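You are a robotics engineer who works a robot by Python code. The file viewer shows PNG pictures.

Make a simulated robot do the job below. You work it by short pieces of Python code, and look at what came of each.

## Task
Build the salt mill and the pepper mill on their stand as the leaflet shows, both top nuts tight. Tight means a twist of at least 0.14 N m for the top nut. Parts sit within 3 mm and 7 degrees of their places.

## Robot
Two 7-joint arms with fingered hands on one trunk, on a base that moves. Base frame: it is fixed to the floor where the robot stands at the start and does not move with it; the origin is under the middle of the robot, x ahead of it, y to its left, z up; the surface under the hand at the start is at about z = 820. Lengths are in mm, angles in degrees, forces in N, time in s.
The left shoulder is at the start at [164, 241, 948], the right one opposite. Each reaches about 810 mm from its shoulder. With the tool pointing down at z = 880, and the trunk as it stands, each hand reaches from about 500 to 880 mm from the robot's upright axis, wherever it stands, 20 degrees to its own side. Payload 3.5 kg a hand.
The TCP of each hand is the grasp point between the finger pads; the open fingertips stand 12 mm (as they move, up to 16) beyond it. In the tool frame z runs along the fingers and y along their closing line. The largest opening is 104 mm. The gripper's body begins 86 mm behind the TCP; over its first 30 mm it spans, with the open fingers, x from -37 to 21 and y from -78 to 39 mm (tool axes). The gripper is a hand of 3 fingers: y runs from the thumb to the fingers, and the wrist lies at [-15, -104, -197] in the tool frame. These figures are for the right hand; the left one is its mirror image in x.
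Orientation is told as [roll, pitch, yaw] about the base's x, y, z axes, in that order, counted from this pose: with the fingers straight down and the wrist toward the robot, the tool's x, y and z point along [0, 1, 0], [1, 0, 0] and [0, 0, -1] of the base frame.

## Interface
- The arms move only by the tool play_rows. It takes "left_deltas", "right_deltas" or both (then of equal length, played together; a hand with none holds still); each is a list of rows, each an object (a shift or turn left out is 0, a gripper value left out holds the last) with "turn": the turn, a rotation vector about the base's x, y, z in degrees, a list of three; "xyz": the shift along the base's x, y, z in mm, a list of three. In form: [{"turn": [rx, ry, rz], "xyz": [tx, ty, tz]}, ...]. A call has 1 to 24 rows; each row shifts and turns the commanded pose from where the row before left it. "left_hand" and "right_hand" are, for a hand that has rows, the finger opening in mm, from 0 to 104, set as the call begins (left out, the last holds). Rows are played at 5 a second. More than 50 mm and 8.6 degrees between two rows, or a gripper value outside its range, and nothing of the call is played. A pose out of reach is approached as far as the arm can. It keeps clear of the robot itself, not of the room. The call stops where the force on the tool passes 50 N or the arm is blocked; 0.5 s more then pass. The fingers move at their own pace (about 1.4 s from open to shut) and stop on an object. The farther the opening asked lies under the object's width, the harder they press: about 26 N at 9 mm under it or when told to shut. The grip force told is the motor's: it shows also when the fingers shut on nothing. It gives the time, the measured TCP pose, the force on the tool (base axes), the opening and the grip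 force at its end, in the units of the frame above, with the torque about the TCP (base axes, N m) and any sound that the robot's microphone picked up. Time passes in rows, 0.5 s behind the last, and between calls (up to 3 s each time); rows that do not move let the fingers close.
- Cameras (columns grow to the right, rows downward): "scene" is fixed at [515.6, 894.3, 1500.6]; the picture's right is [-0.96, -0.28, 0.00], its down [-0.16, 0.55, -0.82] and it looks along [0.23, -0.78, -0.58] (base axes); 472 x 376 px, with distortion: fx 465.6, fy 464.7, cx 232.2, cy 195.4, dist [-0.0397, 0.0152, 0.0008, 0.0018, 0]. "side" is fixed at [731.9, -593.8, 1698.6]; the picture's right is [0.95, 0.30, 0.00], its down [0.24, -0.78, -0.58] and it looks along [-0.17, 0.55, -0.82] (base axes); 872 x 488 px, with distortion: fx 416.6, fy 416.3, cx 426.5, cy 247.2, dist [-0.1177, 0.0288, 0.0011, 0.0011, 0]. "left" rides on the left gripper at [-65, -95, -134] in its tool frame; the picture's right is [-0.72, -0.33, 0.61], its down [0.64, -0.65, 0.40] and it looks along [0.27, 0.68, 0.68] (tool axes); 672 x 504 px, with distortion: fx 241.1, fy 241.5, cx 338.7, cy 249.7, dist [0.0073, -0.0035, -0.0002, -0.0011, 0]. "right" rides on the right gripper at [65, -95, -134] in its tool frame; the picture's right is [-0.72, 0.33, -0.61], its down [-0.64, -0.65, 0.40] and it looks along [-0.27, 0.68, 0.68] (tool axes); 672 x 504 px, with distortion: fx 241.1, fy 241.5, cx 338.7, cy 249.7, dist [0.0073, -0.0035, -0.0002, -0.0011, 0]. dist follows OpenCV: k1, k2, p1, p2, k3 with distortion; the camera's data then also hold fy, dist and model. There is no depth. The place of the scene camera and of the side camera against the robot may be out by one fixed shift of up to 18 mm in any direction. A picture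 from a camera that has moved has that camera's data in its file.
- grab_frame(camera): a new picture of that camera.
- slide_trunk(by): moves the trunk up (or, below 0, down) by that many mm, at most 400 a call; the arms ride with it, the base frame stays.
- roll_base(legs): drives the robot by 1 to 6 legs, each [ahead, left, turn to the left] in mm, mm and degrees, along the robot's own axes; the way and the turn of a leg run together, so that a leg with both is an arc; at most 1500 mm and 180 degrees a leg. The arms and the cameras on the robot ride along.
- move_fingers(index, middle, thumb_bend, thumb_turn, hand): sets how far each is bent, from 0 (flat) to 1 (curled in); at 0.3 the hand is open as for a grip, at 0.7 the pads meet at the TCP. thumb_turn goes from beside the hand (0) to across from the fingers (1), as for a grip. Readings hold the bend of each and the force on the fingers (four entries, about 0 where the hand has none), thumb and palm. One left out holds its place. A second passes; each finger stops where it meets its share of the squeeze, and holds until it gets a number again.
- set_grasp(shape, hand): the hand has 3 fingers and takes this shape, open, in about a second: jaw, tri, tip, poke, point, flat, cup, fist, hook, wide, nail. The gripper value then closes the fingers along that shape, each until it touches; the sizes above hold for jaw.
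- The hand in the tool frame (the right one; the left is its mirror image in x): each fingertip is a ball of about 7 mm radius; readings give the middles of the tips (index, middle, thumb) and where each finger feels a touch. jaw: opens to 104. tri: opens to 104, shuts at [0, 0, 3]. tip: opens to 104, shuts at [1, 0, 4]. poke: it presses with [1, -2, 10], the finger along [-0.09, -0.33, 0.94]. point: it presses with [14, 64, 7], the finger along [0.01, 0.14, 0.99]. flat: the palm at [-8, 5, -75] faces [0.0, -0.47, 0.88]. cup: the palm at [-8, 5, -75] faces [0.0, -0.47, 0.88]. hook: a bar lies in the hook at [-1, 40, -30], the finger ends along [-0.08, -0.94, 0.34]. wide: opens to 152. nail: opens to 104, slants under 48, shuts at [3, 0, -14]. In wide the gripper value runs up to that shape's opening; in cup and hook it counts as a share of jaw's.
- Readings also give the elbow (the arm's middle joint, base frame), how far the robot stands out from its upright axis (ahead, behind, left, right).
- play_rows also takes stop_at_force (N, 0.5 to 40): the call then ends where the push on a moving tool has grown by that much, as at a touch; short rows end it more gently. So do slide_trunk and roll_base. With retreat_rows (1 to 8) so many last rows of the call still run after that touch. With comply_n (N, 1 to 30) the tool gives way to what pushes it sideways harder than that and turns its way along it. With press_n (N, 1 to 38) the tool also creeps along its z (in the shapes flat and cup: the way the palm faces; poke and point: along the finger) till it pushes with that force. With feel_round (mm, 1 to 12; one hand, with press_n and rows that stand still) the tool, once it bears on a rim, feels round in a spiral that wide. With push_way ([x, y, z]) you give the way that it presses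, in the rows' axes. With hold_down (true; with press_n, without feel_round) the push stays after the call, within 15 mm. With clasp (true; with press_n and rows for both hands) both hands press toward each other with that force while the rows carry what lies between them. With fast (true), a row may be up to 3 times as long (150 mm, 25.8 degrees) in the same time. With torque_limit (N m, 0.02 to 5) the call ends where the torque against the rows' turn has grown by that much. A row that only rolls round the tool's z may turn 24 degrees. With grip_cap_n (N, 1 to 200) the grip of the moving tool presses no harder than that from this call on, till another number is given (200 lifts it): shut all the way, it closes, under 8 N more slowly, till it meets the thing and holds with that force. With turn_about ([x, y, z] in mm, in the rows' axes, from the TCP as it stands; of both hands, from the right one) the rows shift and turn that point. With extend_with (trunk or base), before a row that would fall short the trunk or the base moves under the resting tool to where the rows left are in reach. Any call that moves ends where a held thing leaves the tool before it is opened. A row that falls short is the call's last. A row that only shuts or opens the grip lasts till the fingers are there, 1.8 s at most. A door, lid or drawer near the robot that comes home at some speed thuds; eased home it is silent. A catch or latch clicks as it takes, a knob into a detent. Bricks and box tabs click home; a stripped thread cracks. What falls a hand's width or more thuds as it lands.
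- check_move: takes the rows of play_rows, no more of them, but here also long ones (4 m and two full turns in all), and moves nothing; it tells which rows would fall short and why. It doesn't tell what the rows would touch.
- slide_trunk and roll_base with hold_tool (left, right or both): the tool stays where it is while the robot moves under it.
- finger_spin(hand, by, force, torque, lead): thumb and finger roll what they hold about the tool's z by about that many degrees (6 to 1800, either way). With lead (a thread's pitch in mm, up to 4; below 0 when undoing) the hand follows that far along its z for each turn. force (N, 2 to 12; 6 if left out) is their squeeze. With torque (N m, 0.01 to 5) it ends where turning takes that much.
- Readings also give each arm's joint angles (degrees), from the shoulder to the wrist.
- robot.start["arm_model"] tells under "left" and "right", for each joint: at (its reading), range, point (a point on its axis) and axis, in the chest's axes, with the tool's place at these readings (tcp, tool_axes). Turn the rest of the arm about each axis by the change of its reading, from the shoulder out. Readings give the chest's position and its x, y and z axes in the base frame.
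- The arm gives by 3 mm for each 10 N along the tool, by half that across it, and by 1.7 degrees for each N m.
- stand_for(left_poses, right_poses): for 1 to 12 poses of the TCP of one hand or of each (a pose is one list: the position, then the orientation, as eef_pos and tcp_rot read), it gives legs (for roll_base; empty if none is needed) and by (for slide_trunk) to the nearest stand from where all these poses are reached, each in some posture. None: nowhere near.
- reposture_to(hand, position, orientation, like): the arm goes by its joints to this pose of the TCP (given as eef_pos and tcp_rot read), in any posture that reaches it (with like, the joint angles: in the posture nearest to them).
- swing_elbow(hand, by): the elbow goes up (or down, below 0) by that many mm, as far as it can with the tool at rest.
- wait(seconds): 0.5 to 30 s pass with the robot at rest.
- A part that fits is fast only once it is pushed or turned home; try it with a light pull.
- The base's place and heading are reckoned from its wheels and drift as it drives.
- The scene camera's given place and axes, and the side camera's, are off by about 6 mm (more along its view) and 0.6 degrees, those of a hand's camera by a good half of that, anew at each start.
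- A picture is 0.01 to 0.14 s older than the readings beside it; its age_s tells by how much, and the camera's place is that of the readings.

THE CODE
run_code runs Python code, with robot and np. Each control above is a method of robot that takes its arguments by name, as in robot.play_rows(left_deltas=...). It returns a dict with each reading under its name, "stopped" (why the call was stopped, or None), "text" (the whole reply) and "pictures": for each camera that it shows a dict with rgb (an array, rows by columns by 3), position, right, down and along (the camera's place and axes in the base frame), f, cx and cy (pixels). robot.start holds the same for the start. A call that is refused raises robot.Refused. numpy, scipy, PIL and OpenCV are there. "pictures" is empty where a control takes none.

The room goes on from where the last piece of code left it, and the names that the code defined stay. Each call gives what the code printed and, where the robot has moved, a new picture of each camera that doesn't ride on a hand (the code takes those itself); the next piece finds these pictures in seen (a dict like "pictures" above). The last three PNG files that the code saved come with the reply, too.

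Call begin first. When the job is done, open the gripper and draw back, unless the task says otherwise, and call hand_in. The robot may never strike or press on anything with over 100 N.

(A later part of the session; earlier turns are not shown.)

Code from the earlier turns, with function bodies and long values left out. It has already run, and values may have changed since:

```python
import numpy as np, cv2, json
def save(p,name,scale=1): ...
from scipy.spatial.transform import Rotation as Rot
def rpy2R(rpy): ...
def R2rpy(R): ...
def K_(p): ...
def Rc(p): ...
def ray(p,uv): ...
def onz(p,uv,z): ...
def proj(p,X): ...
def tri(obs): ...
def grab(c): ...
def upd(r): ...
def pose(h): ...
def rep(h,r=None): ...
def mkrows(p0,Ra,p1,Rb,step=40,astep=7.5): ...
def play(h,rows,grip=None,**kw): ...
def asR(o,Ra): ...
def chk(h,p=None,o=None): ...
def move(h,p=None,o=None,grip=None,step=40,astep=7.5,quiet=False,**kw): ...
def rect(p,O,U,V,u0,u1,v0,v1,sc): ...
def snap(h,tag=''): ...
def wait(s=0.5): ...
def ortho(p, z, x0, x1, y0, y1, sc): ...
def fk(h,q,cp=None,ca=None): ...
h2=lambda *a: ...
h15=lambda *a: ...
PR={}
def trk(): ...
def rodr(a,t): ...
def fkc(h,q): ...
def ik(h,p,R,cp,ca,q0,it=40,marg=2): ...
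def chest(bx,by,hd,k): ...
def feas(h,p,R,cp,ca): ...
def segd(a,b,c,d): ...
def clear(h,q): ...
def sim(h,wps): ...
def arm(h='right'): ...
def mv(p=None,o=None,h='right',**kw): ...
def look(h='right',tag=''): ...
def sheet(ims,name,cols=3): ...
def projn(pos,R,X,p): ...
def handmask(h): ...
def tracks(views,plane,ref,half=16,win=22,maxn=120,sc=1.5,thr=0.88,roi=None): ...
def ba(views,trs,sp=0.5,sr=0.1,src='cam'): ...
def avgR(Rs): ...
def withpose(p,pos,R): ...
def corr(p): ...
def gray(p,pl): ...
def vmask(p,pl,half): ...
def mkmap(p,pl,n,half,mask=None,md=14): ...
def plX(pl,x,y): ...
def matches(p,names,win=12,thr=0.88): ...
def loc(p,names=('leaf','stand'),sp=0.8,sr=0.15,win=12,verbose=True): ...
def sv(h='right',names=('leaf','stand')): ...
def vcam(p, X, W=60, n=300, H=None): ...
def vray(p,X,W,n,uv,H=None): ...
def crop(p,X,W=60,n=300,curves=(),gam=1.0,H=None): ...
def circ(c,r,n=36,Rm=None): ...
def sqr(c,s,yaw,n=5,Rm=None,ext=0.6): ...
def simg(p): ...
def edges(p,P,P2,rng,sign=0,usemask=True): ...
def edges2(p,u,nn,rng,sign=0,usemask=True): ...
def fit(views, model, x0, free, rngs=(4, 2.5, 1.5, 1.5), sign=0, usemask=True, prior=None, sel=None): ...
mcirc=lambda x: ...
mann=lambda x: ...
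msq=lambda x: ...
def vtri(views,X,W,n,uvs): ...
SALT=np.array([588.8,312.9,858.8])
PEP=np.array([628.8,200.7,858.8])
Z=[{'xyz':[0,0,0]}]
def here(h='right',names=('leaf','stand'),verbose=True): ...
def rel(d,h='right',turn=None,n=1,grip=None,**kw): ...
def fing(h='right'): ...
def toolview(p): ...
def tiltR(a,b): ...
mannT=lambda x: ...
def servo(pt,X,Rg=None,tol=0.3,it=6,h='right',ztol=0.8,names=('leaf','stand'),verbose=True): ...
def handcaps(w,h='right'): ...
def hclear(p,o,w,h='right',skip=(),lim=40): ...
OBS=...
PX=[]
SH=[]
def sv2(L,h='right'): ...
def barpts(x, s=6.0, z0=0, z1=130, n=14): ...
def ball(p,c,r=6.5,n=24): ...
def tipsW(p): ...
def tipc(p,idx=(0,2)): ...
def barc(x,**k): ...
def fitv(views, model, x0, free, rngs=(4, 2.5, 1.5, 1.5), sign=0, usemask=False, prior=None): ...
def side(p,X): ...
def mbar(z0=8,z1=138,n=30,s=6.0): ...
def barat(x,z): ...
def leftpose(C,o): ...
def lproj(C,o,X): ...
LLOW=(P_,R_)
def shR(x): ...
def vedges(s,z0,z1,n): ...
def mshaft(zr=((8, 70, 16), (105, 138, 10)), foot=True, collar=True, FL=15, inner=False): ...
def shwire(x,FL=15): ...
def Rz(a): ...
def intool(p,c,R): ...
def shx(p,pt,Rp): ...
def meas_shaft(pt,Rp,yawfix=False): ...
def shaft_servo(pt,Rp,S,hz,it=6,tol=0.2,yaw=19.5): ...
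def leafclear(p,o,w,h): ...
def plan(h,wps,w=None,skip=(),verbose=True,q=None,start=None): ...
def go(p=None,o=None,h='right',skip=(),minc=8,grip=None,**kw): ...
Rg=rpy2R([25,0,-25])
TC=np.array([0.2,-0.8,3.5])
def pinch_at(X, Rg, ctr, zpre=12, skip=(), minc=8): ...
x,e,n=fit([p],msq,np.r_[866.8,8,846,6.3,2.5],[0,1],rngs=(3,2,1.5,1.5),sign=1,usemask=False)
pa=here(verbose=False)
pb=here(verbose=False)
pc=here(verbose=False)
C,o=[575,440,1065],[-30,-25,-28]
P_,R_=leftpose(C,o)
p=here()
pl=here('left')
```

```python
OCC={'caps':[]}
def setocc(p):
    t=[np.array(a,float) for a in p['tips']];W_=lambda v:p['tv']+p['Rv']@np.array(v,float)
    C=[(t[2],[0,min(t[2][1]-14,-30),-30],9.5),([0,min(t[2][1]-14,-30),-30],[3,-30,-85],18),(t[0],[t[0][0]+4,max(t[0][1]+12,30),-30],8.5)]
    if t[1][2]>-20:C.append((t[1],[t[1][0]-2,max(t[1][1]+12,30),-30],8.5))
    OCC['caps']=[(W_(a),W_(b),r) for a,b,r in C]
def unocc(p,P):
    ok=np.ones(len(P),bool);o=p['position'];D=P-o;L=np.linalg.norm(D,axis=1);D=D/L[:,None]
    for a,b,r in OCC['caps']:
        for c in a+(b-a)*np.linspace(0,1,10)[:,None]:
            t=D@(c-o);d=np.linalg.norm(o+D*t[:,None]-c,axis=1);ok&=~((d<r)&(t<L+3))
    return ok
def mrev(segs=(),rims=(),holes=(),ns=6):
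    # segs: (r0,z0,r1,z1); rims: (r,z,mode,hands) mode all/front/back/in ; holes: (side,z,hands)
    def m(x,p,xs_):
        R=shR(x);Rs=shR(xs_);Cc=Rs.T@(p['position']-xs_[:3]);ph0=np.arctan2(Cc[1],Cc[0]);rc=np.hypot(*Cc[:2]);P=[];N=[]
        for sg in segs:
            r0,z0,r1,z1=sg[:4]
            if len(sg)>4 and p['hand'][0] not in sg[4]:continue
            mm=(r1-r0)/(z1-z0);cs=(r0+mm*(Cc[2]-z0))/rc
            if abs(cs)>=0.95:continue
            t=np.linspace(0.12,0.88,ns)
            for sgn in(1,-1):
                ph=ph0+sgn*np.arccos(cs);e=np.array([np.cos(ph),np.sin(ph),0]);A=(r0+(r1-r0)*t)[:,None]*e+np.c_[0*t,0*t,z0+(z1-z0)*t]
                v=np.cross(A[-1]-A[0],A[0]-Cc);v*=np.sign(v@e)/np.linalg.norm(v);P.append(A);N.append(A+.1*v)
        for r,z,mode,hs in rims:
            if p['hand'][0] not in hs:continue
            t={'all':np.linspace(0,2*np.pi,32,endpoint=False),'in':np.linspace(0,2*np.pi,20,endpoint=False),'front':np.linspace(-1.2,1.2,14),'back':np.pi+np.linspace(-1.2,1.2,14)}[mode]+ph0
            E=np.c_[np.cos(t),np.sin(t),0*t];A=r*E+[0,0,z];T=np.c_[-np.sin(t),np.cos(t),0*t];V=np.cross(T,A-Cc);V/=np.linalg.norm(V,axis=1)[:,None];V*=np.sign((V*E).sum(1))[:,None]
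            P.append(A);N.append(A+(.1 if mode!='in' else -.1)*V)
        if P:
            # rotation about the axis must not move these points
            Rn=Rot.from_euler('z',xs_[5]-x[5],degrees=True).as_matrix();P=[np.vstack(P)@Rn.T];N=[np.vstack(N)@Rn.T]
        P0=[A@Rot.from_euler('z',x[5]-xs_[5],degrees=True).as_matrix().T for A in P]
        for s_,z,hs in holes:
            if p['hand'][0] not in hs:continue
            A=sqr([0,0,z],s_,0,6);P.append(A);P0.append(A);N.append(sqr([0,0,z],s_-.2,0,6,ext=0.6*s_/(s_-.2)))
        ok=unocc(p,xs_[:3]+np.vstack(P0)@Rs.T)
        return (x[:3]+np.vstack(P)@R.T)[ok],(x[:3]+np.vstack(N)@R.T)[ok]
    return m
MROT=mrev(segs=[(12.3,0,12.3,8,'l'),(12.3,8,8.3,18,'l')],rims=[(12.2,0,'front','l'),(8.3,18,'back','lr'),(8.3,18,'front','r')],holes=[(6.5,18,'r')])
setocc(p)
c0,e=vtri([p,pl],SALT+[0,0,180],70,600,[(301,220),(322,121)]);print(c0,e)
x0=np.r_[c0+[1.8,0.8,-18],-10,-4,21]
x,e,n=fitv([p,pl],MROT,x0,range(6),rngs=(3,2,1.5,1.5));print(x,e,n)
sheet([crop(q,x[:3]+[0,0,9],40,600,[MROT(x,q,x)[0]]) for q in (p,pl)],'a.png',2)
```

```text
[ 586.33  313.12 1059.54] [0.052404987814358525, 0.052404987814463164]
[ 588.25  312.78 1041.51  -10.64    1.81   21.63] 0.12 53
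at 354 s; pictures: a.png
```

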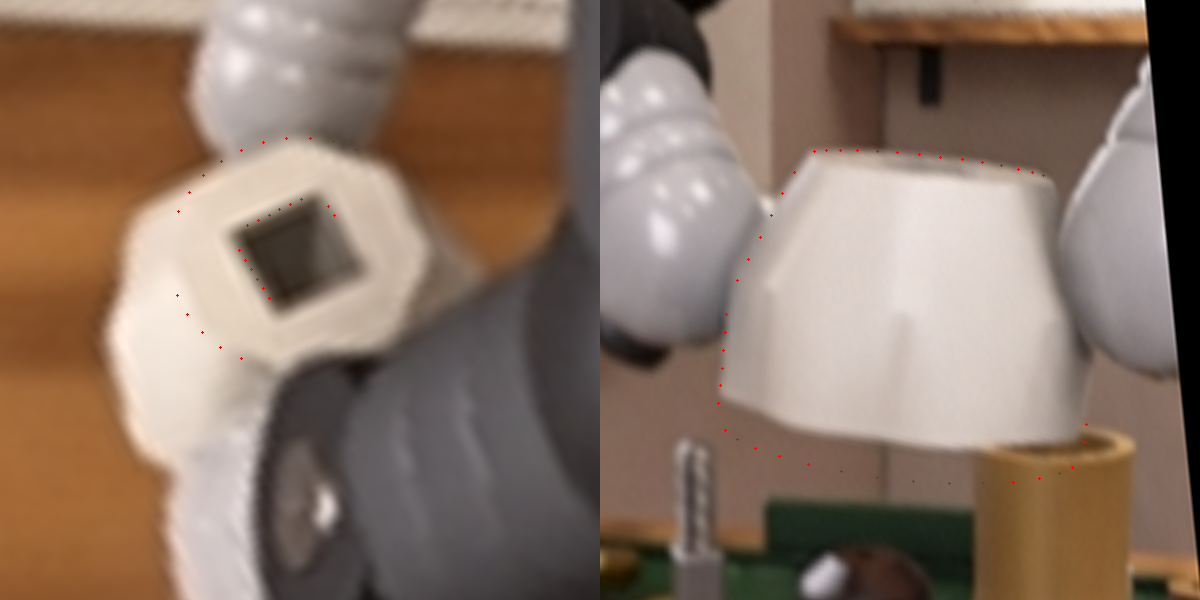

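```python
def setocc(p):
    t=[np.array(a,float) for a in p['tips']];W_=lambda v:p['tv']+p['Rv']@np.array(v,float)
    k=np.array([0,min(t[2][1]-14,-32),-28]);C=[(t[2],k,9),(k,[2,k[1]-2,-45],10),([2,k[1]-2,-50],[3,-32,-85],15),(t[0],[t[0][0]+4,max(t[0][1]+12,30),-30],8)]
    if t[1][2]>-20:C.append((t[1],[t[1][0]-2,max(t[1][1]+12,30),-30],8))
    OCC['caps']=[(W_(a),W_(b),r) for a,b,r in C]
ARC={'all':np.linspace(0,2*np.pi,32,endpoint=False),'in':np.linspace(0,2*np.pi,20,endpoint=False),'front':np.linspace(-1.2,1.2,14),'back':np.pi+np.linspace(-1.2,1.2,14),
     'sides':np.r_[np.linspace(1.2,2.0,6),-np.linspace(1.2,2.0,6)],'fsides':np.r_[np.linspace(0.5,1.4,7),-np.linspace(0.5,1.4,7)]}
def mrev(segs=(),rims=(),holes=(),ns=6):
    def m(x,p,xs_):
        R=shR(x);Rs=shR(xs_);Cc=Rs.T@(p['position']-xs_[:3]);ph0=np.arctan2(Cc[1],Cc[0]);rc=np.hypot(*Cc[:2]);P=[];N=[];hd=p['hand'][0]
        for r0,z0,r1,z1,hs in segs:
            if hd not in hs:continue
            mm=(r1-r0)/(z1-z0);cs=(r0+mm*(Cc[2]-z0))/rc
            if abs(cs)>=0.95:continue
            t=np.linspace(0.12,0.88,ns)
            for sgn in(1,-1):
                ph=ph0+sgn*np.arccos(cs);e=np.array([np.cos(ph),np.sin(ph),0]);A=(r0+(r1-r0)*t)[:,None]*e+np.c_[0*t,0*t,z0+(z1-z0)*t]
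                v=np.cross(A[-1]-A[0],A[0]-Cc);v*=np.sign(v@e)/np.linalg.norm(v);P.append(A);N.append(A+.1*v)
        for r,z,mode,hs in rims:
            if hd not in hs:continue
            t=ARC[mode]+ph0;E=np.c_[np.cos(t),np.sin(t),0*t];A=r*E+[0,0,z];T=np.c_[-np.sin(t),np.cos(t),0*t];V=np.cross(T,A-Cc);V/=np.linalg.norm(V,axis=1)[:,None];V*=np.sign((V*E).sum(1))[:,None]
            P.append(A);N.append(A+(.1 if mode!='in' else -.1)*V)
        P0=list(P)
        if P:
            Rn=Rz(xs_[5]-x[5]);P=[np.vstack(P)@Rn.T];N=[np.vstack(N)@Rn.T]
        for s_,z,hs in holes:
            if hd not in hs:continue
            A=sqr([0,0,z],s_,0,6);P.append(A);P0.append(A);N.append(sqr([0,0,z],s_-.2,0,6,ext=0.6*s_/(s_-.2)))
        ok=unocc(p,xs_[:3]+np.vstack(P0)@Rs.T)
        return (x[:3]+np.vstack(P)@R.T)[ok],(x[:3]+np.vstack(N)@R.T)[ok]
    return m
MROT=mrev(segs=[(12.3,0,12.3,6.5,'l'),(12.3,6.5,8.2,16,'l')],rims=[(12.2,0,'front','l'),(8.2,16,'back','lr'),(8.2,16,'front','r'),(12.2,6.5,'sides','r'),(12.2,0,'fsides','r')],holes=[(6.4,16,'r')])
setocc(p)
x0=np.r_[c0+[1.7,0.8,-16],-10,-5,21]
x,e,n=fitv([p,pl],MROT,x0,range(6),rngs=(3,2,1.5,1.5));print(x,e,n)
sheet([crop(q,x[:3]+[0,0,9],40,600,[MROT(x,q,x)[0]]) for q in (p,pl)],'a.png',2)
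MTIP=mrev(segs=[(2.45,-13,2.45,-2,'lr')],ns=12)
xt,e,n=fitv([pl],MTIP,np.r_[SALT+[0,0,159],0,0,0],[0]);print(xt,e)
sheet([crop(pl,SALT+[0,0,152],24,480,[MTIP(xt,pl,xt)[0],[SALT+[0,0,z] for z in (143,145,157,159)]])],'b.png')
```

```text
[ 587.92  313.24 1043.61  -10.62   -0.03   20.93] 0.17 102
[ 588.71  312.9  1017.8     0.      0.      0.  ] 0.15
at 354 s; pictures: a.png, b.png
```

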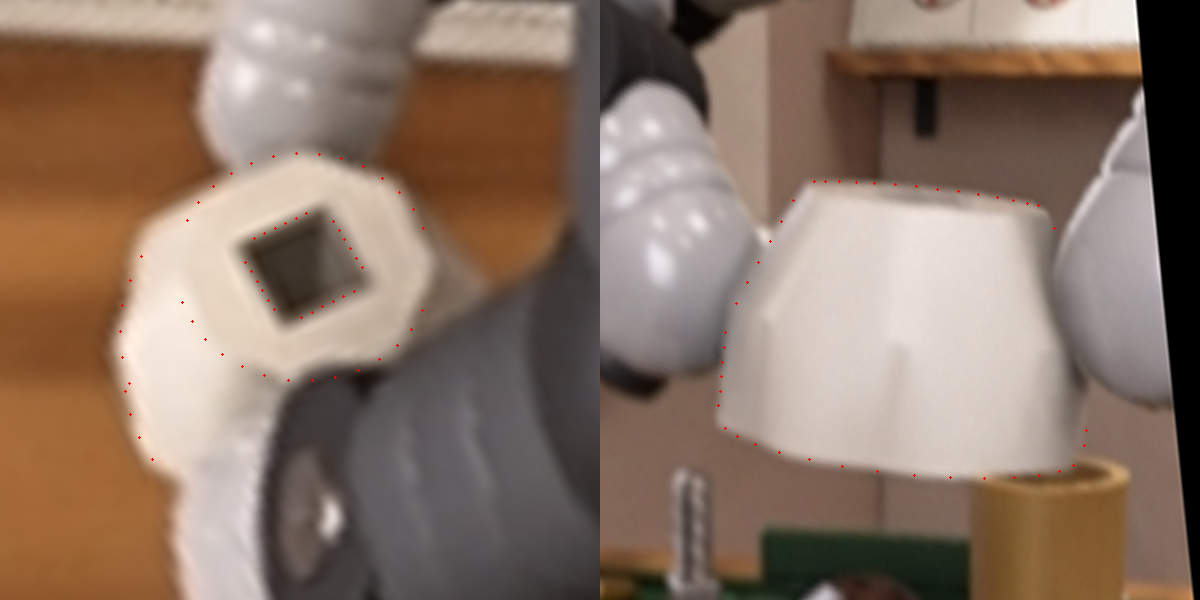

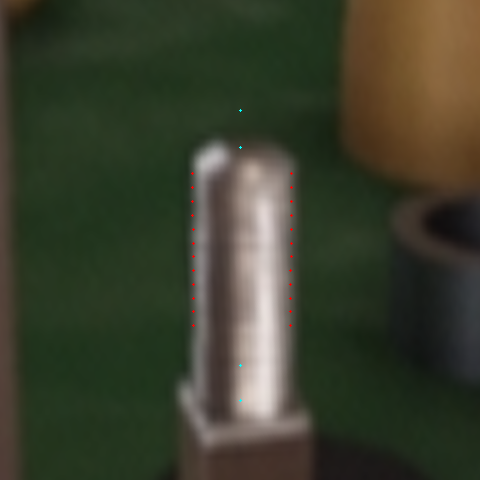

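```python
class Held:
    def __init__(s,model,p,x,sq=True):
        s.model=model;s.sq=sq;s.pt,s.Rp=intool(p,x[:3],shR(x));s.x=x
    def meas(s,rngs=(2.5,1.5,1.5),free=None,left=True):
        s.p=here(verbose=False);s.pl=loc(snap('left'),verbose=False);setocc(s.p)
        free=free or (range(6) if s.sq else range(5));pr=np.array([.05,.05,.05,.1,.1,0.15])[list(free)]
        s.x,s.e,s.n=fitv([s.p,s.pl] if left else [s.p],s.model,shx(s.p,s.pt,s.Rp),free,rngs=rngs,prior=pr);s.pt,s.Rp=intool(s.p,s.x[:3],shR(s.x));return s.x
    def pred(s):
        s.p=here(verbose=False);s.pl=loc(snap('left'),verbose=False);setocc(s.p);s.x=shx(s.p,s.pt,s.Rp);s.e=s.n=0;return s.x
    def servo(s,X,yaw=19.5,it=5,tol=0.3,atol=1.2,ytol=1.5,ztol=1.0,remeas=True):
        for k in range(it+1):
            x=s.meas() if remeas else s.pred();er=np.array(X)-x[:3]
            y=x[5] if (not s.sq or yaw is None) else yaw+90*np.round((x[5]-yaw)/90)
            rv=Rot.from_matrix(Rz(y)@shR(x).T).as_rotvec(degrees=True)
            print(' ',k,x,s.e,s.n,'err',er,'rot',rv)
            if (np.linalg.norm(er[:2])<tol and abs(er[2])<ztol and np.linalg.norm(rv[:2])<atol and abs(rv[2])<ytol) or k==it:break
            if np.linalg.norm(rv[:2])<atol*.75:rv[:2]=0
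            if abs(rv[2])<ytol*.75:rv[2]=0
            Rd=Rot.from_rotvec(rv,degrees=True).as_matrix()
            if np.linalg.norm(er)<1.5:
                er*=0.6
                if abs(er[2])<0.5:er[2]=0
            v=x[:3]-s.p['tv'];d=er+v-Rd@v
            r=rel(d,turn=rv,n=int(max(1,np.ceil(np.linalg.norm(rv)/3),np.ceil(np.linalg.norm(d)/8))))
            if r['stopped']:rep('right');break
        return s.x
    def show(s,W=40,dz=8,name='a.png',n=480,extra=(),gam=1):
        sheet([crop(q,s.x[:3]+[0,0,dz],W,n,cv,gam=gam) for q in (s.p,s.pl) for cv in ([],[s.model(s.x,q,s.x)[0]]+list(extra))],name,4)
ZT=157;ZS=143
H=Held(MROT,p,x)
H.servo(SALT+[0,0,ZT+10],it=1)
H.servo(SALT+[0,0,ZT+3]);H.show(dz=3);fing()
```

```text
0 [ 587.98  313.13 1043.63  -10.75    0.03   20.99] 0.21 101 err [  0.82  -0.23 -17.83] rot [ 0.1   6.16 -1.49]
  1 [ 588.42  313.45 1025.73   -0.52   -0.43   19.52] 0.2 104 err [ 0.38 -0.55  0.07] rot [-0.24  0.3  -0.02]
  0 [ 588.43  313.37 1025.84   -0.96   -0.27   19.56] 0.19 103 err [ 0.37 -0.47 -7.04] rot [-0.16  0.55 -0.06]
  1 [ 588.7   312.4  1019.49   -0.38   -0.33   19.63] 0.2 103 err [ 0.1   0.5  -0.69] rot [-0.19  0.22 -0.13]
  2 [ 588.62  312.36 1019.35   -0.48   -0.11   19.66] 0.2 103 err [ 0.18  0.54 -0.55] rot [-0.07  0.28 -0.16]
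  3 [ 588.63  312.38 1019.37   -0.59   -0.17   19.75] 0.19 103 err [ 0.17  0.52 -0.57] rot [-0.09  0.34 -0.25]
  4 [ 589.25  313.71 1019.23   -0.39   -0.48   19.82] 0.18 102 err [-0.45 -0.81 -0.43] rot [-0.27  0.23 -0.32]
  5 [ 588.91  313.08 1018.99   -0.64   -0.58   19.65] 0.17 102 err [-0.11 -0.18 -0.19] rot [-0.33  0.37 -0.15]
w 19.6 gf 3.4 ff [2.4, 0.0, 0.1, 0.1, 2.1, 0.1] tips [[-0.1, 14.6, 4.3], [-8.1, -3.4, -53.5], [0.4, -20.1, 3.2]] ['right_touch: [[-0.1, 8.7, 4.3], -, [-0.7, -14.2, 5.2]]']
at 362 s; pictures: scene, side, a.png
```

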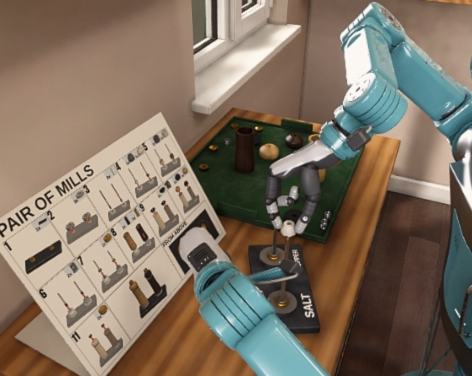

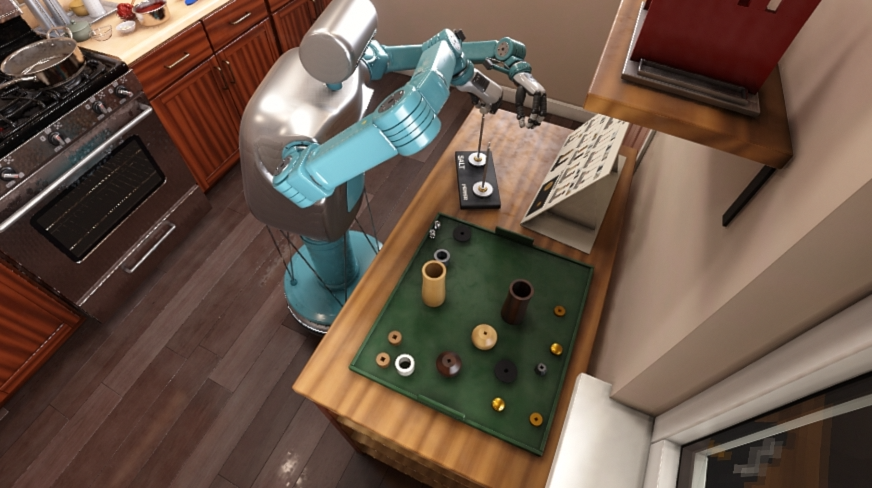

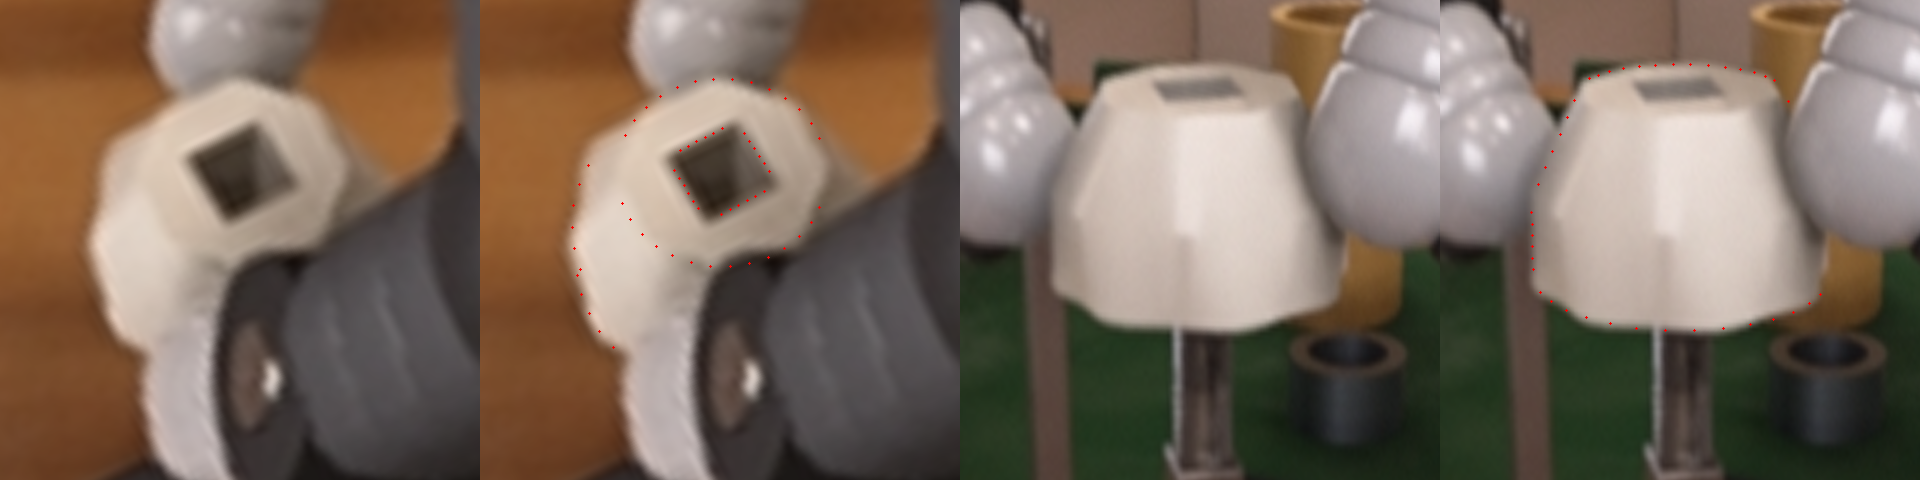

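```python
def stepdown(H,S,dz,n=None,f=2.0,fix=True,gain=0.5):
    z0=H.x[2];pt0=H.pt.copy();e=(S[:2]-H.x[:2])*gain if fix else np.zeros(2)
    r=rel([e[0],e[1],-dz],n=n or int(max(1,dz//2)),stop_at_force=f);H.meas()
    slip=H.p['Rv']@(H.pt-pt0);print('z',round(H.x[2]-S[2],1),'xy err',S[:2]-H.x[:2],'lean/yaw',H.x[3:],'slip',slip,'F',r['right_force'],'gf',r['right_gripper_force'],'STOP' if r['stopped'] else '')
    return (not r['stopped']) and abs(slip[2])<1.0
for dz in (7,8,4,5):
    if not stepdown(H,SALT,dz):break
H.show(dz=3);fing()
```

```text
z 153.8 xy err [-0.1  -0.21] lean/yaw [ 0.39 -0.29 19.57] slip [-0.13 -0.04 -0.12] F [0.8, 0.1, -0.8] gf 3.2 
z 145.3 xy err [ 0.42 -0.2 ] lean/yaw [-0.26 -0.68 19.56] slip [0.1  0.04 0.15] F [-0.5, 0.1, -0.8] gf 3.3 
z 141.5 xy err [0.08 0.85] lean/yaw [ 0.3  -0.09 18.97] slip [-0.05 -0.07 -0.17] F [-0.3, -0.7, 0.5] gf 2.9 
z 136.6 xy err [-0.25 -0.28] lean/yaw [ 0.39 -0.06 18.87] slip [0.1  0.07 0.02] F [-0.5, -0.9, 0.2] gf 3.5 
w 19.6 gf 2.8 ff [2.3, 0.0, 0.1, 0.0, 2.2, 0.1] tips [[-0.1, 14.6, 4.3], [-8.1, -3.4, -53.5], [0.4, -20.1, 3.2]] ['right_touch: [[0.1, 8.6, 5.6], -, [-0.7, -14.2, 5.0]]']
at 368 s; pictures: scene, side, a.png
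```

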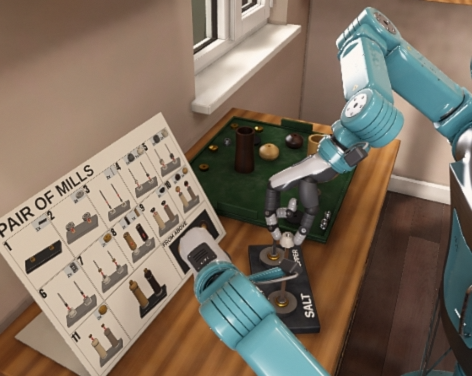

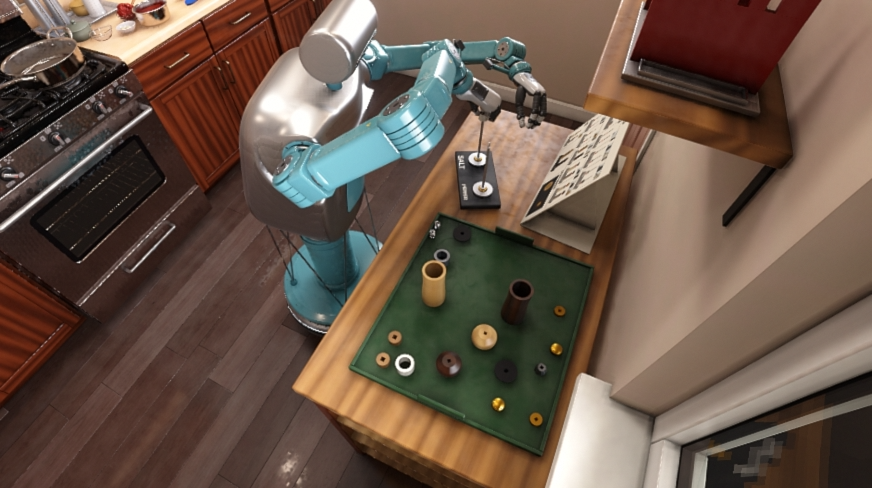

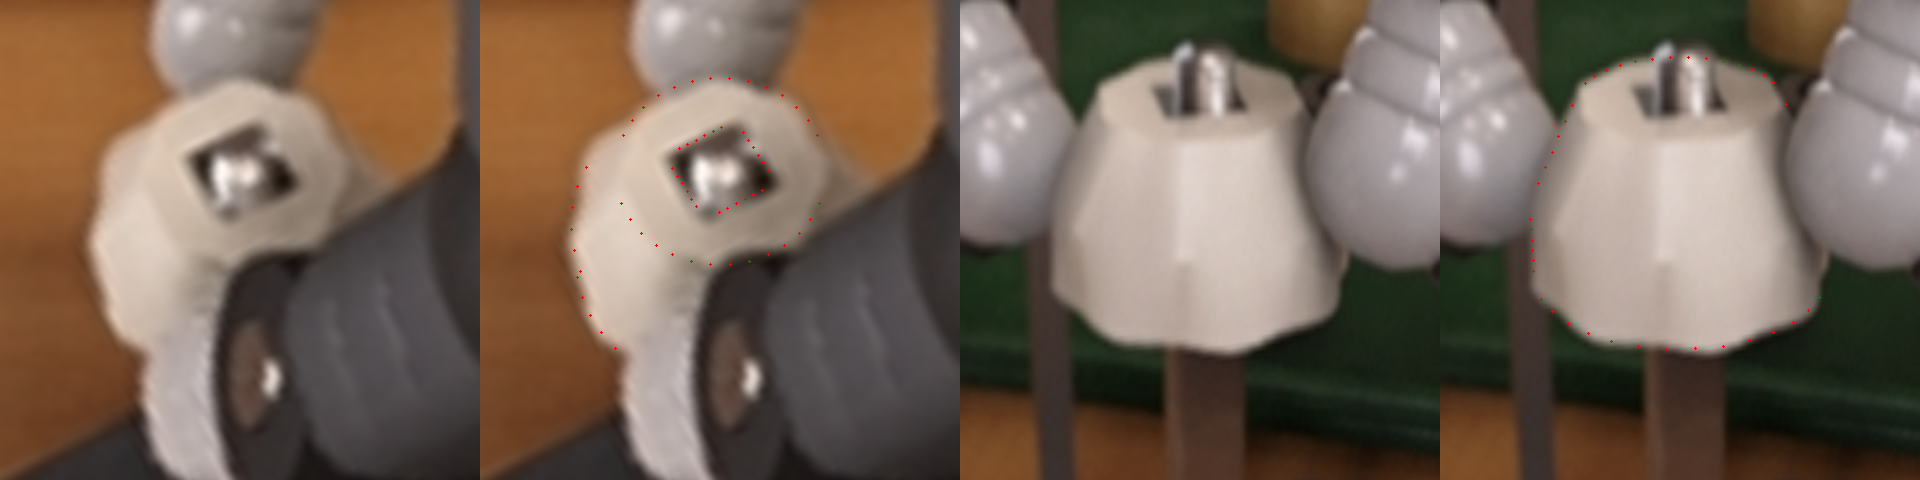

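```python
p0_,R0_=pose('right')
for dz in (40,70,100,133):print(dz,hclear(p0_-[0,0,dz],R0_,20,lim=50))
for dz in (18,18,18):
    if not stepdown(H,SALT,dz,n=6,f=2.5):break
sheet([H.p['rgb'],H.pl['rgb']],'a.png',2)
```

```text
40 {'salt': (0, 4), 'pep': (43, 6)}
70 {'salt': (0, 4), 'pep': (37, 6)}
100 {'salt': (0, 4), 'pep': (37, 6)}
133 {'salt': (0, 4), 'pep': (37, 6)}
z 118.3 xy err [-0.38 -0.4 ] lean/yaw [-2.49 -1.14 19.83] slip [0.12 0.15 0.19] F [1.1, 0.2, -0.6] gf 2.8 
z 100.7 xy err [-0.42 -0.56] lean/yaw [-2.36 -1.36 20.5 ] slip [-0.13  0.   -0.29] F [-0.3, -0.5, -0.9] gf 3.0 
z 82.4 xy err [ 0.31 -0.42] lean/yaw [ 0.21 -0.98 20.44] slip [-0.21 -0.05 -0.41] F [0.1, -0.6, 0.3] gf 2.6
at 374 s; pictures: scene, side, a.png
```

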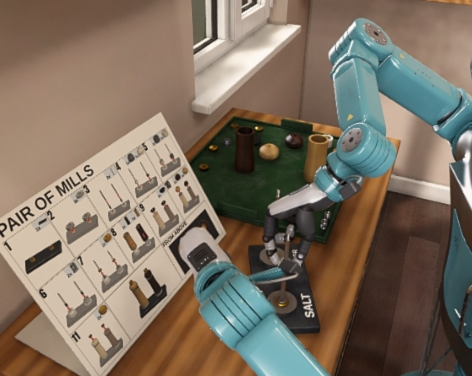

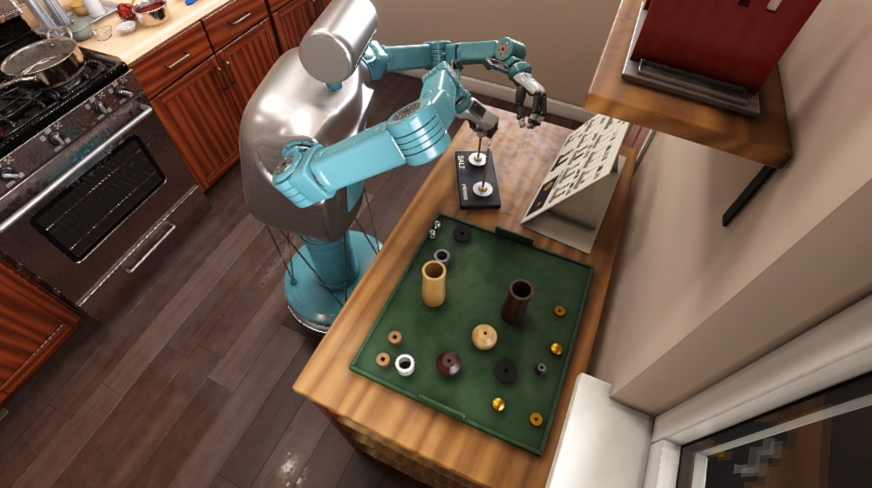

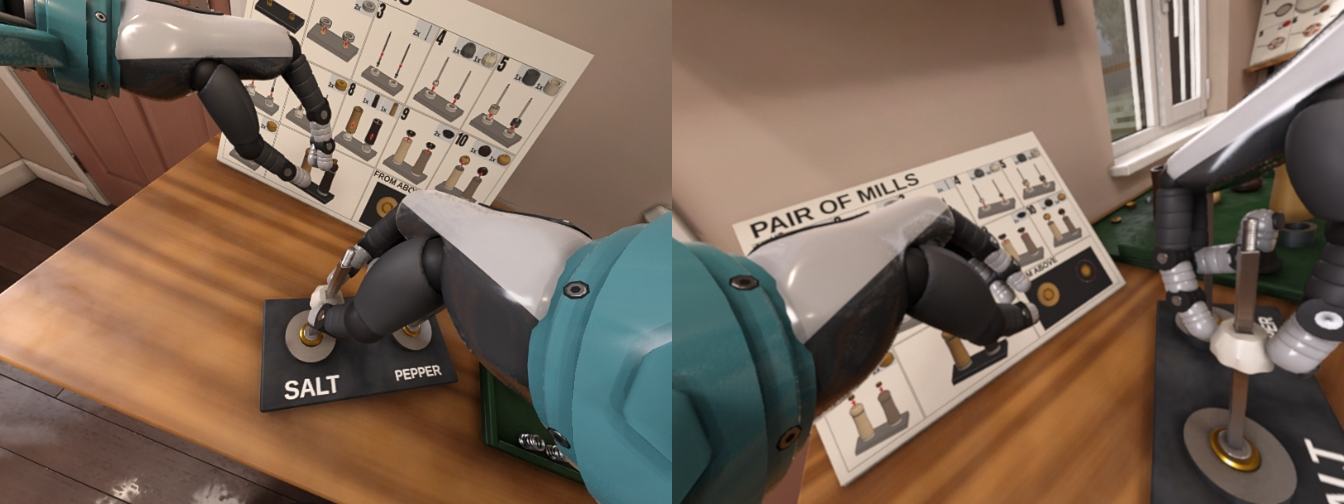

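```python
ok=True
for dz in (20,20,20,15):
    ok=stepdown(H,SALT,dz,n=6,f=2.5)
    if not ok:break
if ok: stepdown(H,SALT,H.x[2]-SALT[2]-3.2,n=3,f=2.5)
H.show(dz=3);fing()
```

```text
z 62.7 xy err [-0.4  -0.31] lean/yaw [-0.83 -1.59 20.6 ] slip [0.16 0.08 0.05] F [0.8, -0.5, -0.5] gf 3.9 
z 42.7 xy err [-0.5  -0.62] lean/yaw [-2.17 -0.85 20.67] slip [-0.05 -0.02 -0.04] F [0.0, -0.7, -0.1] gf 2.6 
z 23.6 xy err [-0.49 -0.2 ] lean/yaw [-1.57  0.02 20.86] slip [-0.1   0.01  0.28] F [-0.4, -0.3, 0.2] gf 3.4 
z 8.3 xy err [-0.87 -0.29] lean/yaw [-1.23 -1.01 21.53] slip [ 0.12  0.11 -0.99] F [-0.6, 1.1, 0.8] gf 2.9 
z 2.6 xy err [-0.25 -0.12] lean/yaw [-1.22 -1.46 21.29] slip [ 0.03 -0.15 -0.31] F [-1.3, 0.6, -0.6] gf 2.9 
w 19.6 gf 2.7 ff [2.0, 0.0, 0.1, 0.0, 1.9, 0.1] tips [[-0.1, 14.6, 4.3], [-8.1, -3.4, -53.5], [0.4, -20.1, 3.2]] ['right_touch: [[-0.5, 9.1, 4.4], -, [-1.4, -14.4, 5.1]]']
at 384 s; pictures: scene, side, a.png
```

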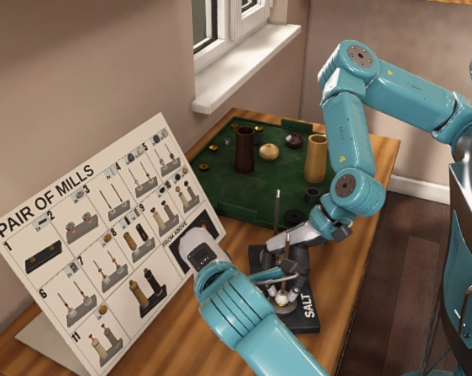

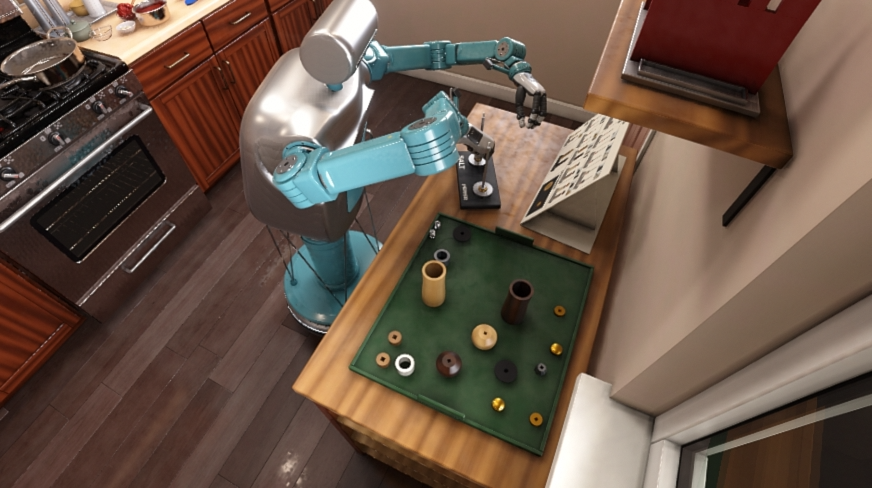

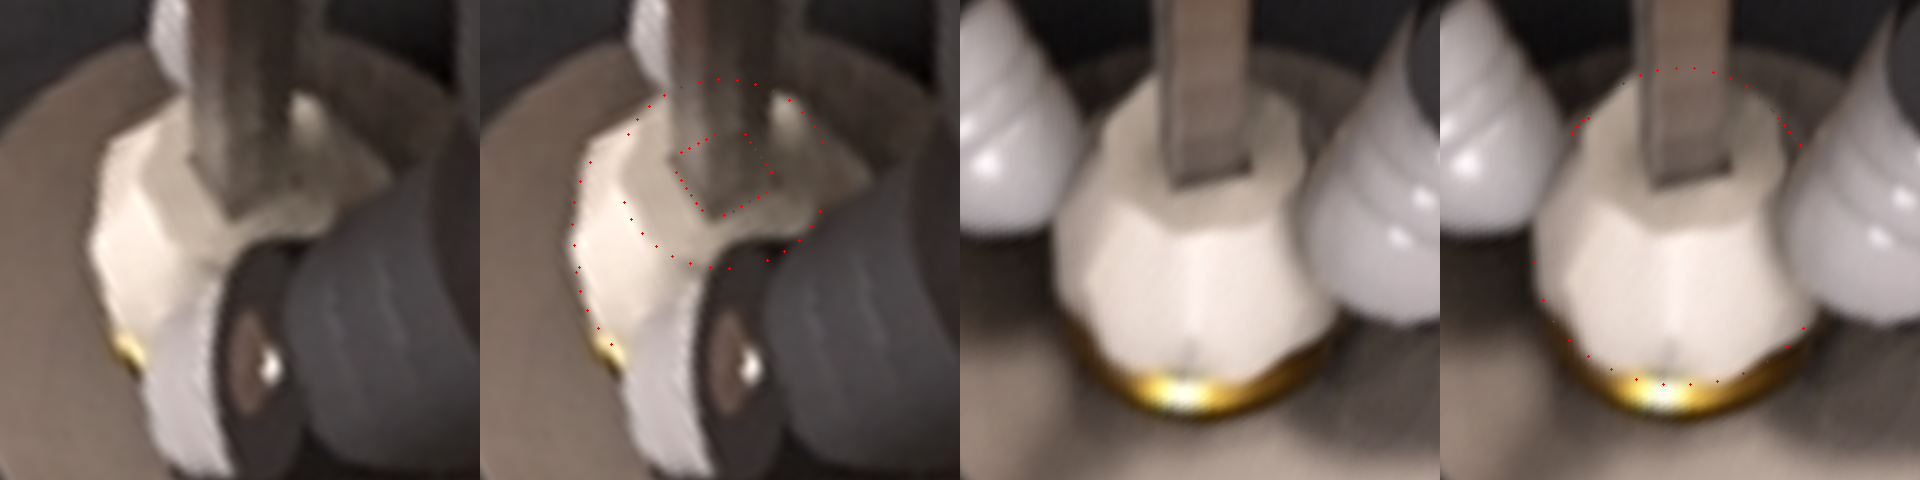

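```python
def release_up(w,ztop=1050):
    play('right',Z*5,w,grip_cap_n=200);fing()
    p0_,R0_=pose('right');yaw=R2rpy(R0_)[2]
    rel(Rz(yaw)@[0,-4,8],n=2);rel([0,0,ztop-p0_[2]-8],n=7);rep('right')
release_up(38)
pl=loc(snap('left'))
OBS.update({'bodyL':(598,-146,945,27),'bodyD':(781,-135,945,27),'nut1':(888,-194,848,12),'rotD':(862,-246,846,12),'lid2':(793,-273,842,24),'nut2':(791,-344,848,12),'wash2':(867,-349,840,12),'wash1':(885,-100,840,12),'lid1':(614,45,842,24),'spr1':(546,54,850,8),'spr2':(542,21,850,8)})
# window sill as a row of posts
for k,y in enumerate(range(-285,-600,-30)): OBS[f'sill{k}']=(935+0.116*(y+275),y,950,25)
go([640,150,1060],[25,0,-10]);go([720,-100,1040],[20,0,-20]);go([800,-270,980],[15,0,-30])
RD=[];p=sv2(RD)
sheet([p['rgb'],crop(pl,SALT+[0,0,15],60,504)],'a.png',2)
```

```text
w 37.9 gf 0.0 ff [0.1, 0.0, 0.1, 0.0, 0.1, 0.0] tips [[-0.5, 26.5, 4.1], [-8.5, -4.4, -47.3], [0.4, -26.8, 3.3]] []
t=388.7 right pos=[590.5, 306.7, 1049.7] rot=[24.1, 6.5, -9.4] F=[1.1, 1.8, -0.4] T=[0.0, 0.05, 0.0] w=37.9 gf=0.0 stop=None
loc {'leaf': (49, 0.1), 'stand': (10, 0.1)} tcp [701.03 359.26 970.38] rpy [-30.09 -24.94 -27.73] d [ 0.74 -2.13  0.19]
go right [641.1, 150.2, 1060.4] [25.1, 0.0, -10.0] F=[0.5, 0.3, 0.6] clr=21 elbow=[493.8, -208.3, 1215.0] w=37.9
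go right [720.3, -100.7, 1039.8] [20.1, -0.2, -20.0] F=[-0.8, -0.3, 0.6] clr=60 elbow=[415.6, -336.3, 1124.5] w=37.9
go right [799.3, -269.8, 978.9] [14.9, 0.0, -30.0] F=[0.4, 0.2, 0.6] clr=58 elbow=[412.3, -344.2, 1098.1] w=37.9
at 394 s; pictures: scene, side, a.png
```

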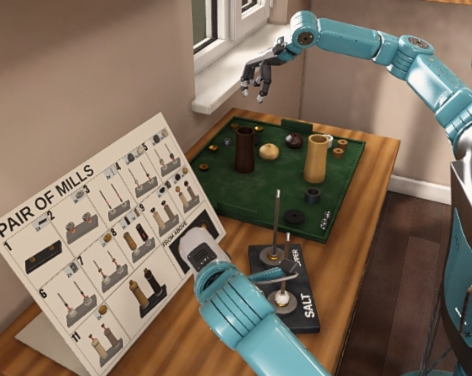

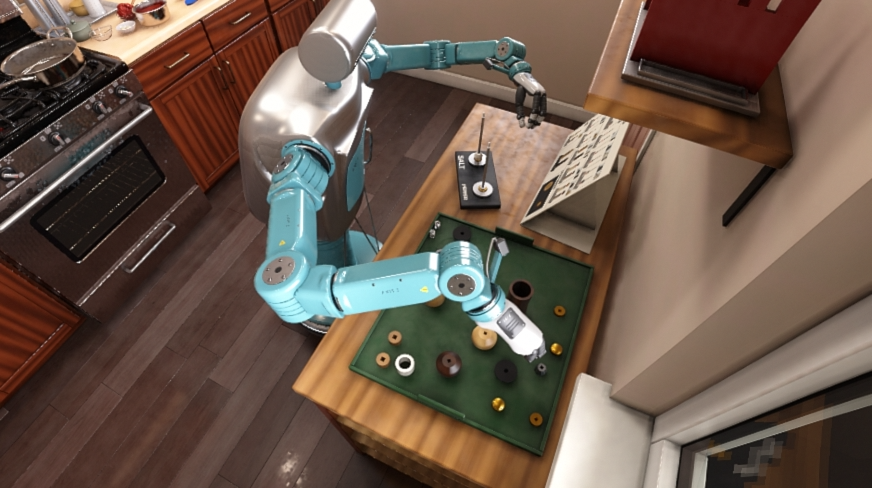

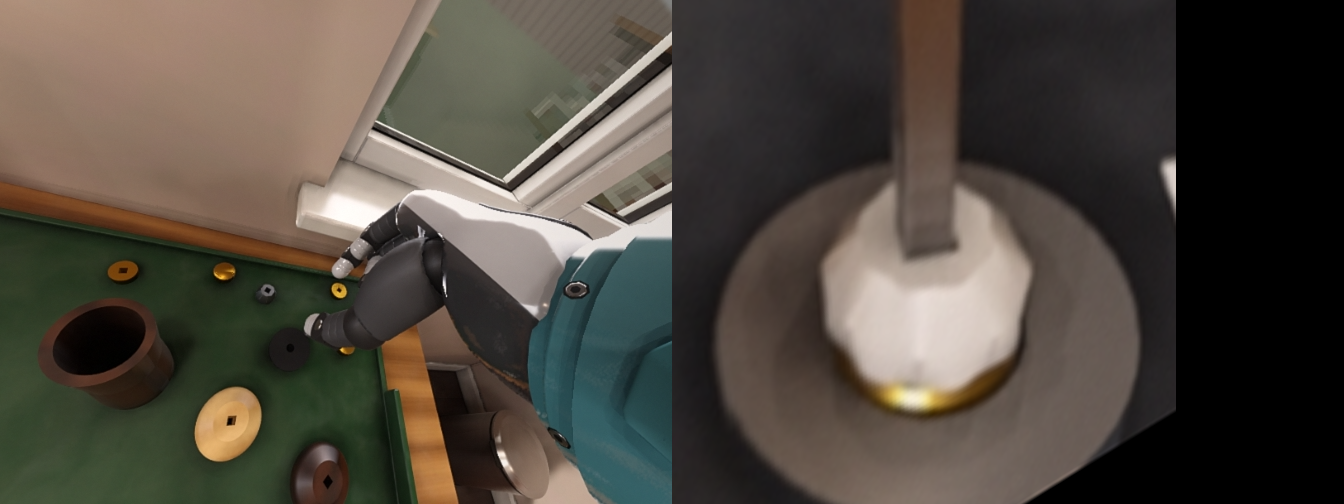

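```python
go([830,-275,920],[20,0,-30]);sv2(RD)
go([800,-300,900],[20,0,-15]);sv2(RD)
S0=np.array([915,-270,930.])
vs=[RD[0],RD[1],RD[2],SH[3],SH[5],PX[0]]
sheet([crop(q,S0,120,400) for q in vs],'a.png',3)
sheet([q['rgb'] for q in RD[1:]],'b.png',2)
```

```text
go right [830.8, -274.9, 920.1] [19.9, 0.1, -29.9] F=[-0.2, 0.0, 0.8] clr=37 elbow=[426.9, -342.2, 1083.6] w=37.9
go right [800.4, -300.6, 900.9] [19.8, 0.0, -15.0] F=[0.0, 0.5, 0.1] clr=43 elbow=[398.9, -356.9, 1067.0] w=37.9
at 397 s; pictures: scene, side, a.png, b.png
```

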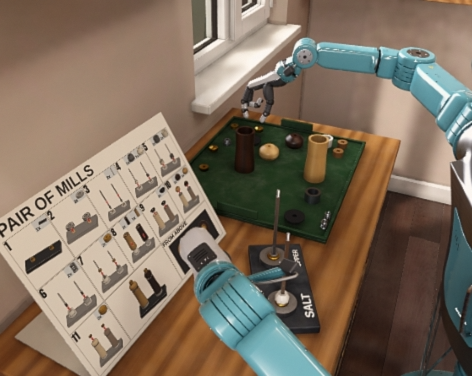

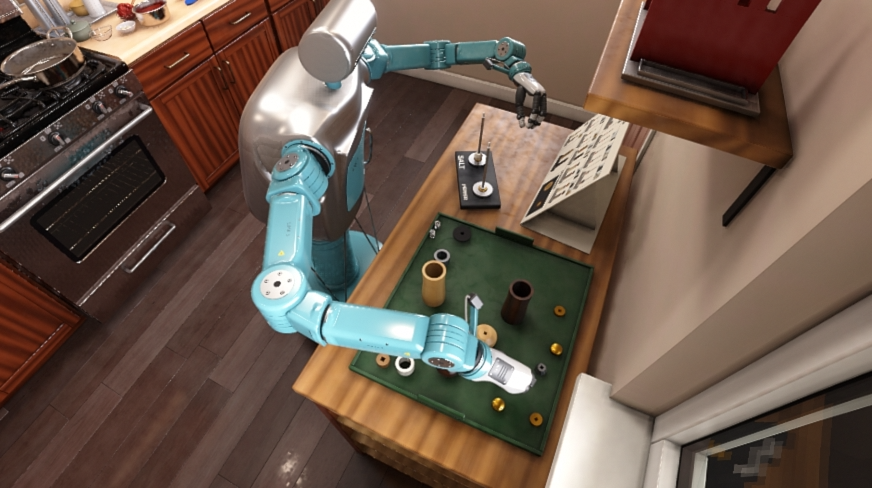

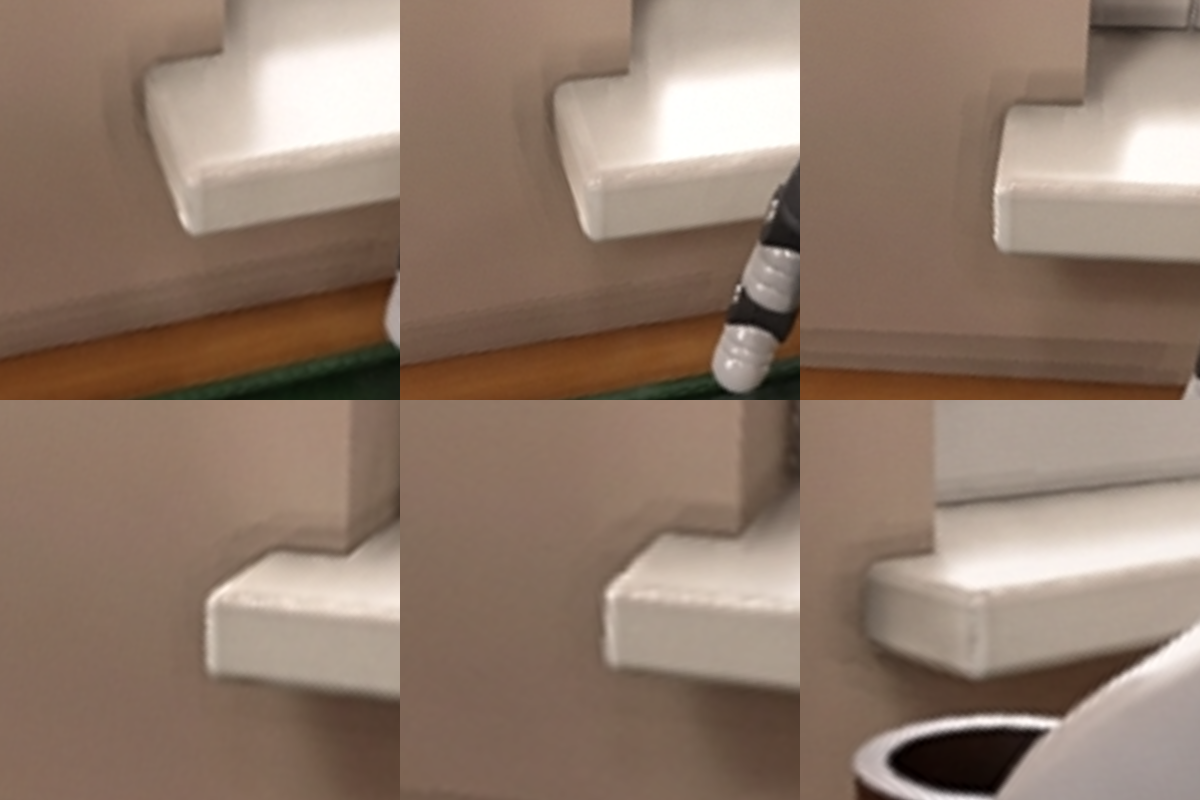

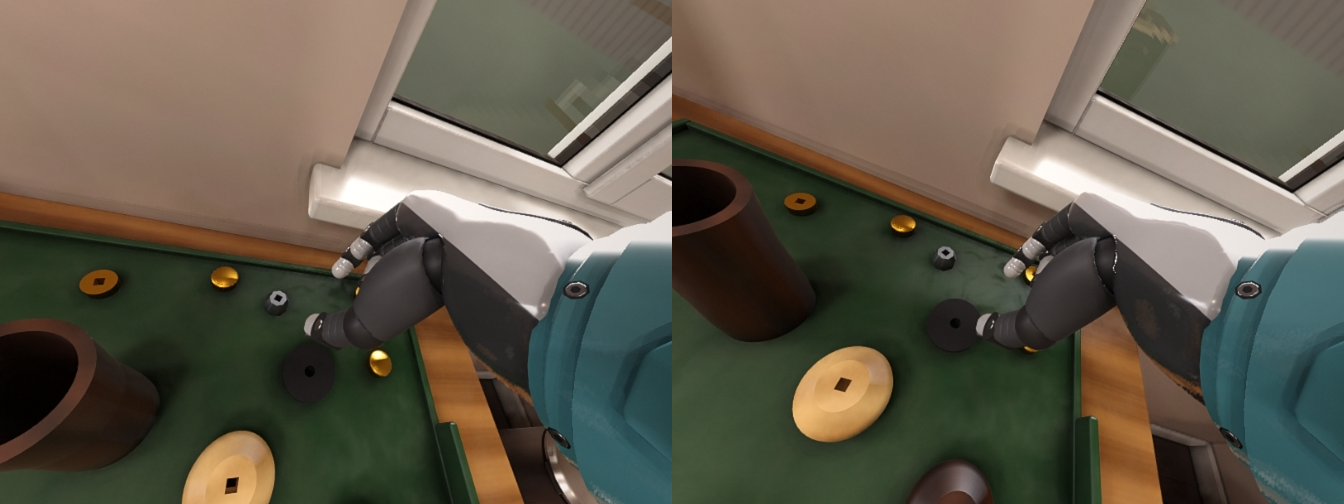

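```python
print('sill top',vtri(vs,S0,120,400,[(195,178),(193,184),(199,187),(210,195),(210,187),(177,192)]))
print('sill bot',vtri(vs,S0,120,400,[(193,235),(193,240),(199,252),(210,275),(210,266),(177,279)]))
def tr3(uvs,V=None): return tri(list(zip(V or RD,uvs)))
I={'rotD':[(268,290),(279,298),(947-672,253)],'wash1':[(123,270),(99,282),(800-672,201)],'lid2':[(290,348),(310,371),(955-672,323)],'knobL':[(231,421),(232,485),(843-672,385)],'nut1':[(224,269),(224,276),(903-672,223)]}
for k,v in I.items(): X,e=tr3(v);PR[k]=X;print(k,X,np.round(e,1))
xd,e,n=fit(RD,msq,list(PR['rotD'])+[6.5,30],range(5),rngs=(2,1.5,1.5),sign=1);print(xd,e,n)
sheet([crop(q,PR['rotD'],40,400,[msq(xd)[0]],gam=.7) for q in RD]+[crop(q,PR['wash1'],40,400,gam=.7) for q in RD],'a.png',3)
```

```text
sill top (array([ 924.28, -270.9 ,  930.12]), [1.1484440697493434, 0.8807606253284957, 1.086502635757966, 0.7643531905489696, 1.1473469614840497, 1.313524418262015])
sill bot (array([ 925.63, -270.93,  904.  ]), [0.7906492035588482, 0.44046306800373874, 0.7046497141635067, 0.6885837799133557, 1.025563266650574, 0.6909616481106914])
rotD [ 865.89 -248.63  843.75] [0.1 0.2 0.2]
wash1 [ 882.97 -100.38  839.52] [0.4 0.4 0.1]
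lid2 [ 794.86 -274.22  842.89] [0.1 0.3 0.2]
knobL [ 734.24 -215.96  861.84] [0.4 0.2 0.2]
nut1 [ 891.91 -195.21  841.11] [1.  0.6 0.5]
[ 864.88 -247.03  846.13    5.92   60.47] 0.0542314671407531 60
at 397 s; pictures: a.png
```

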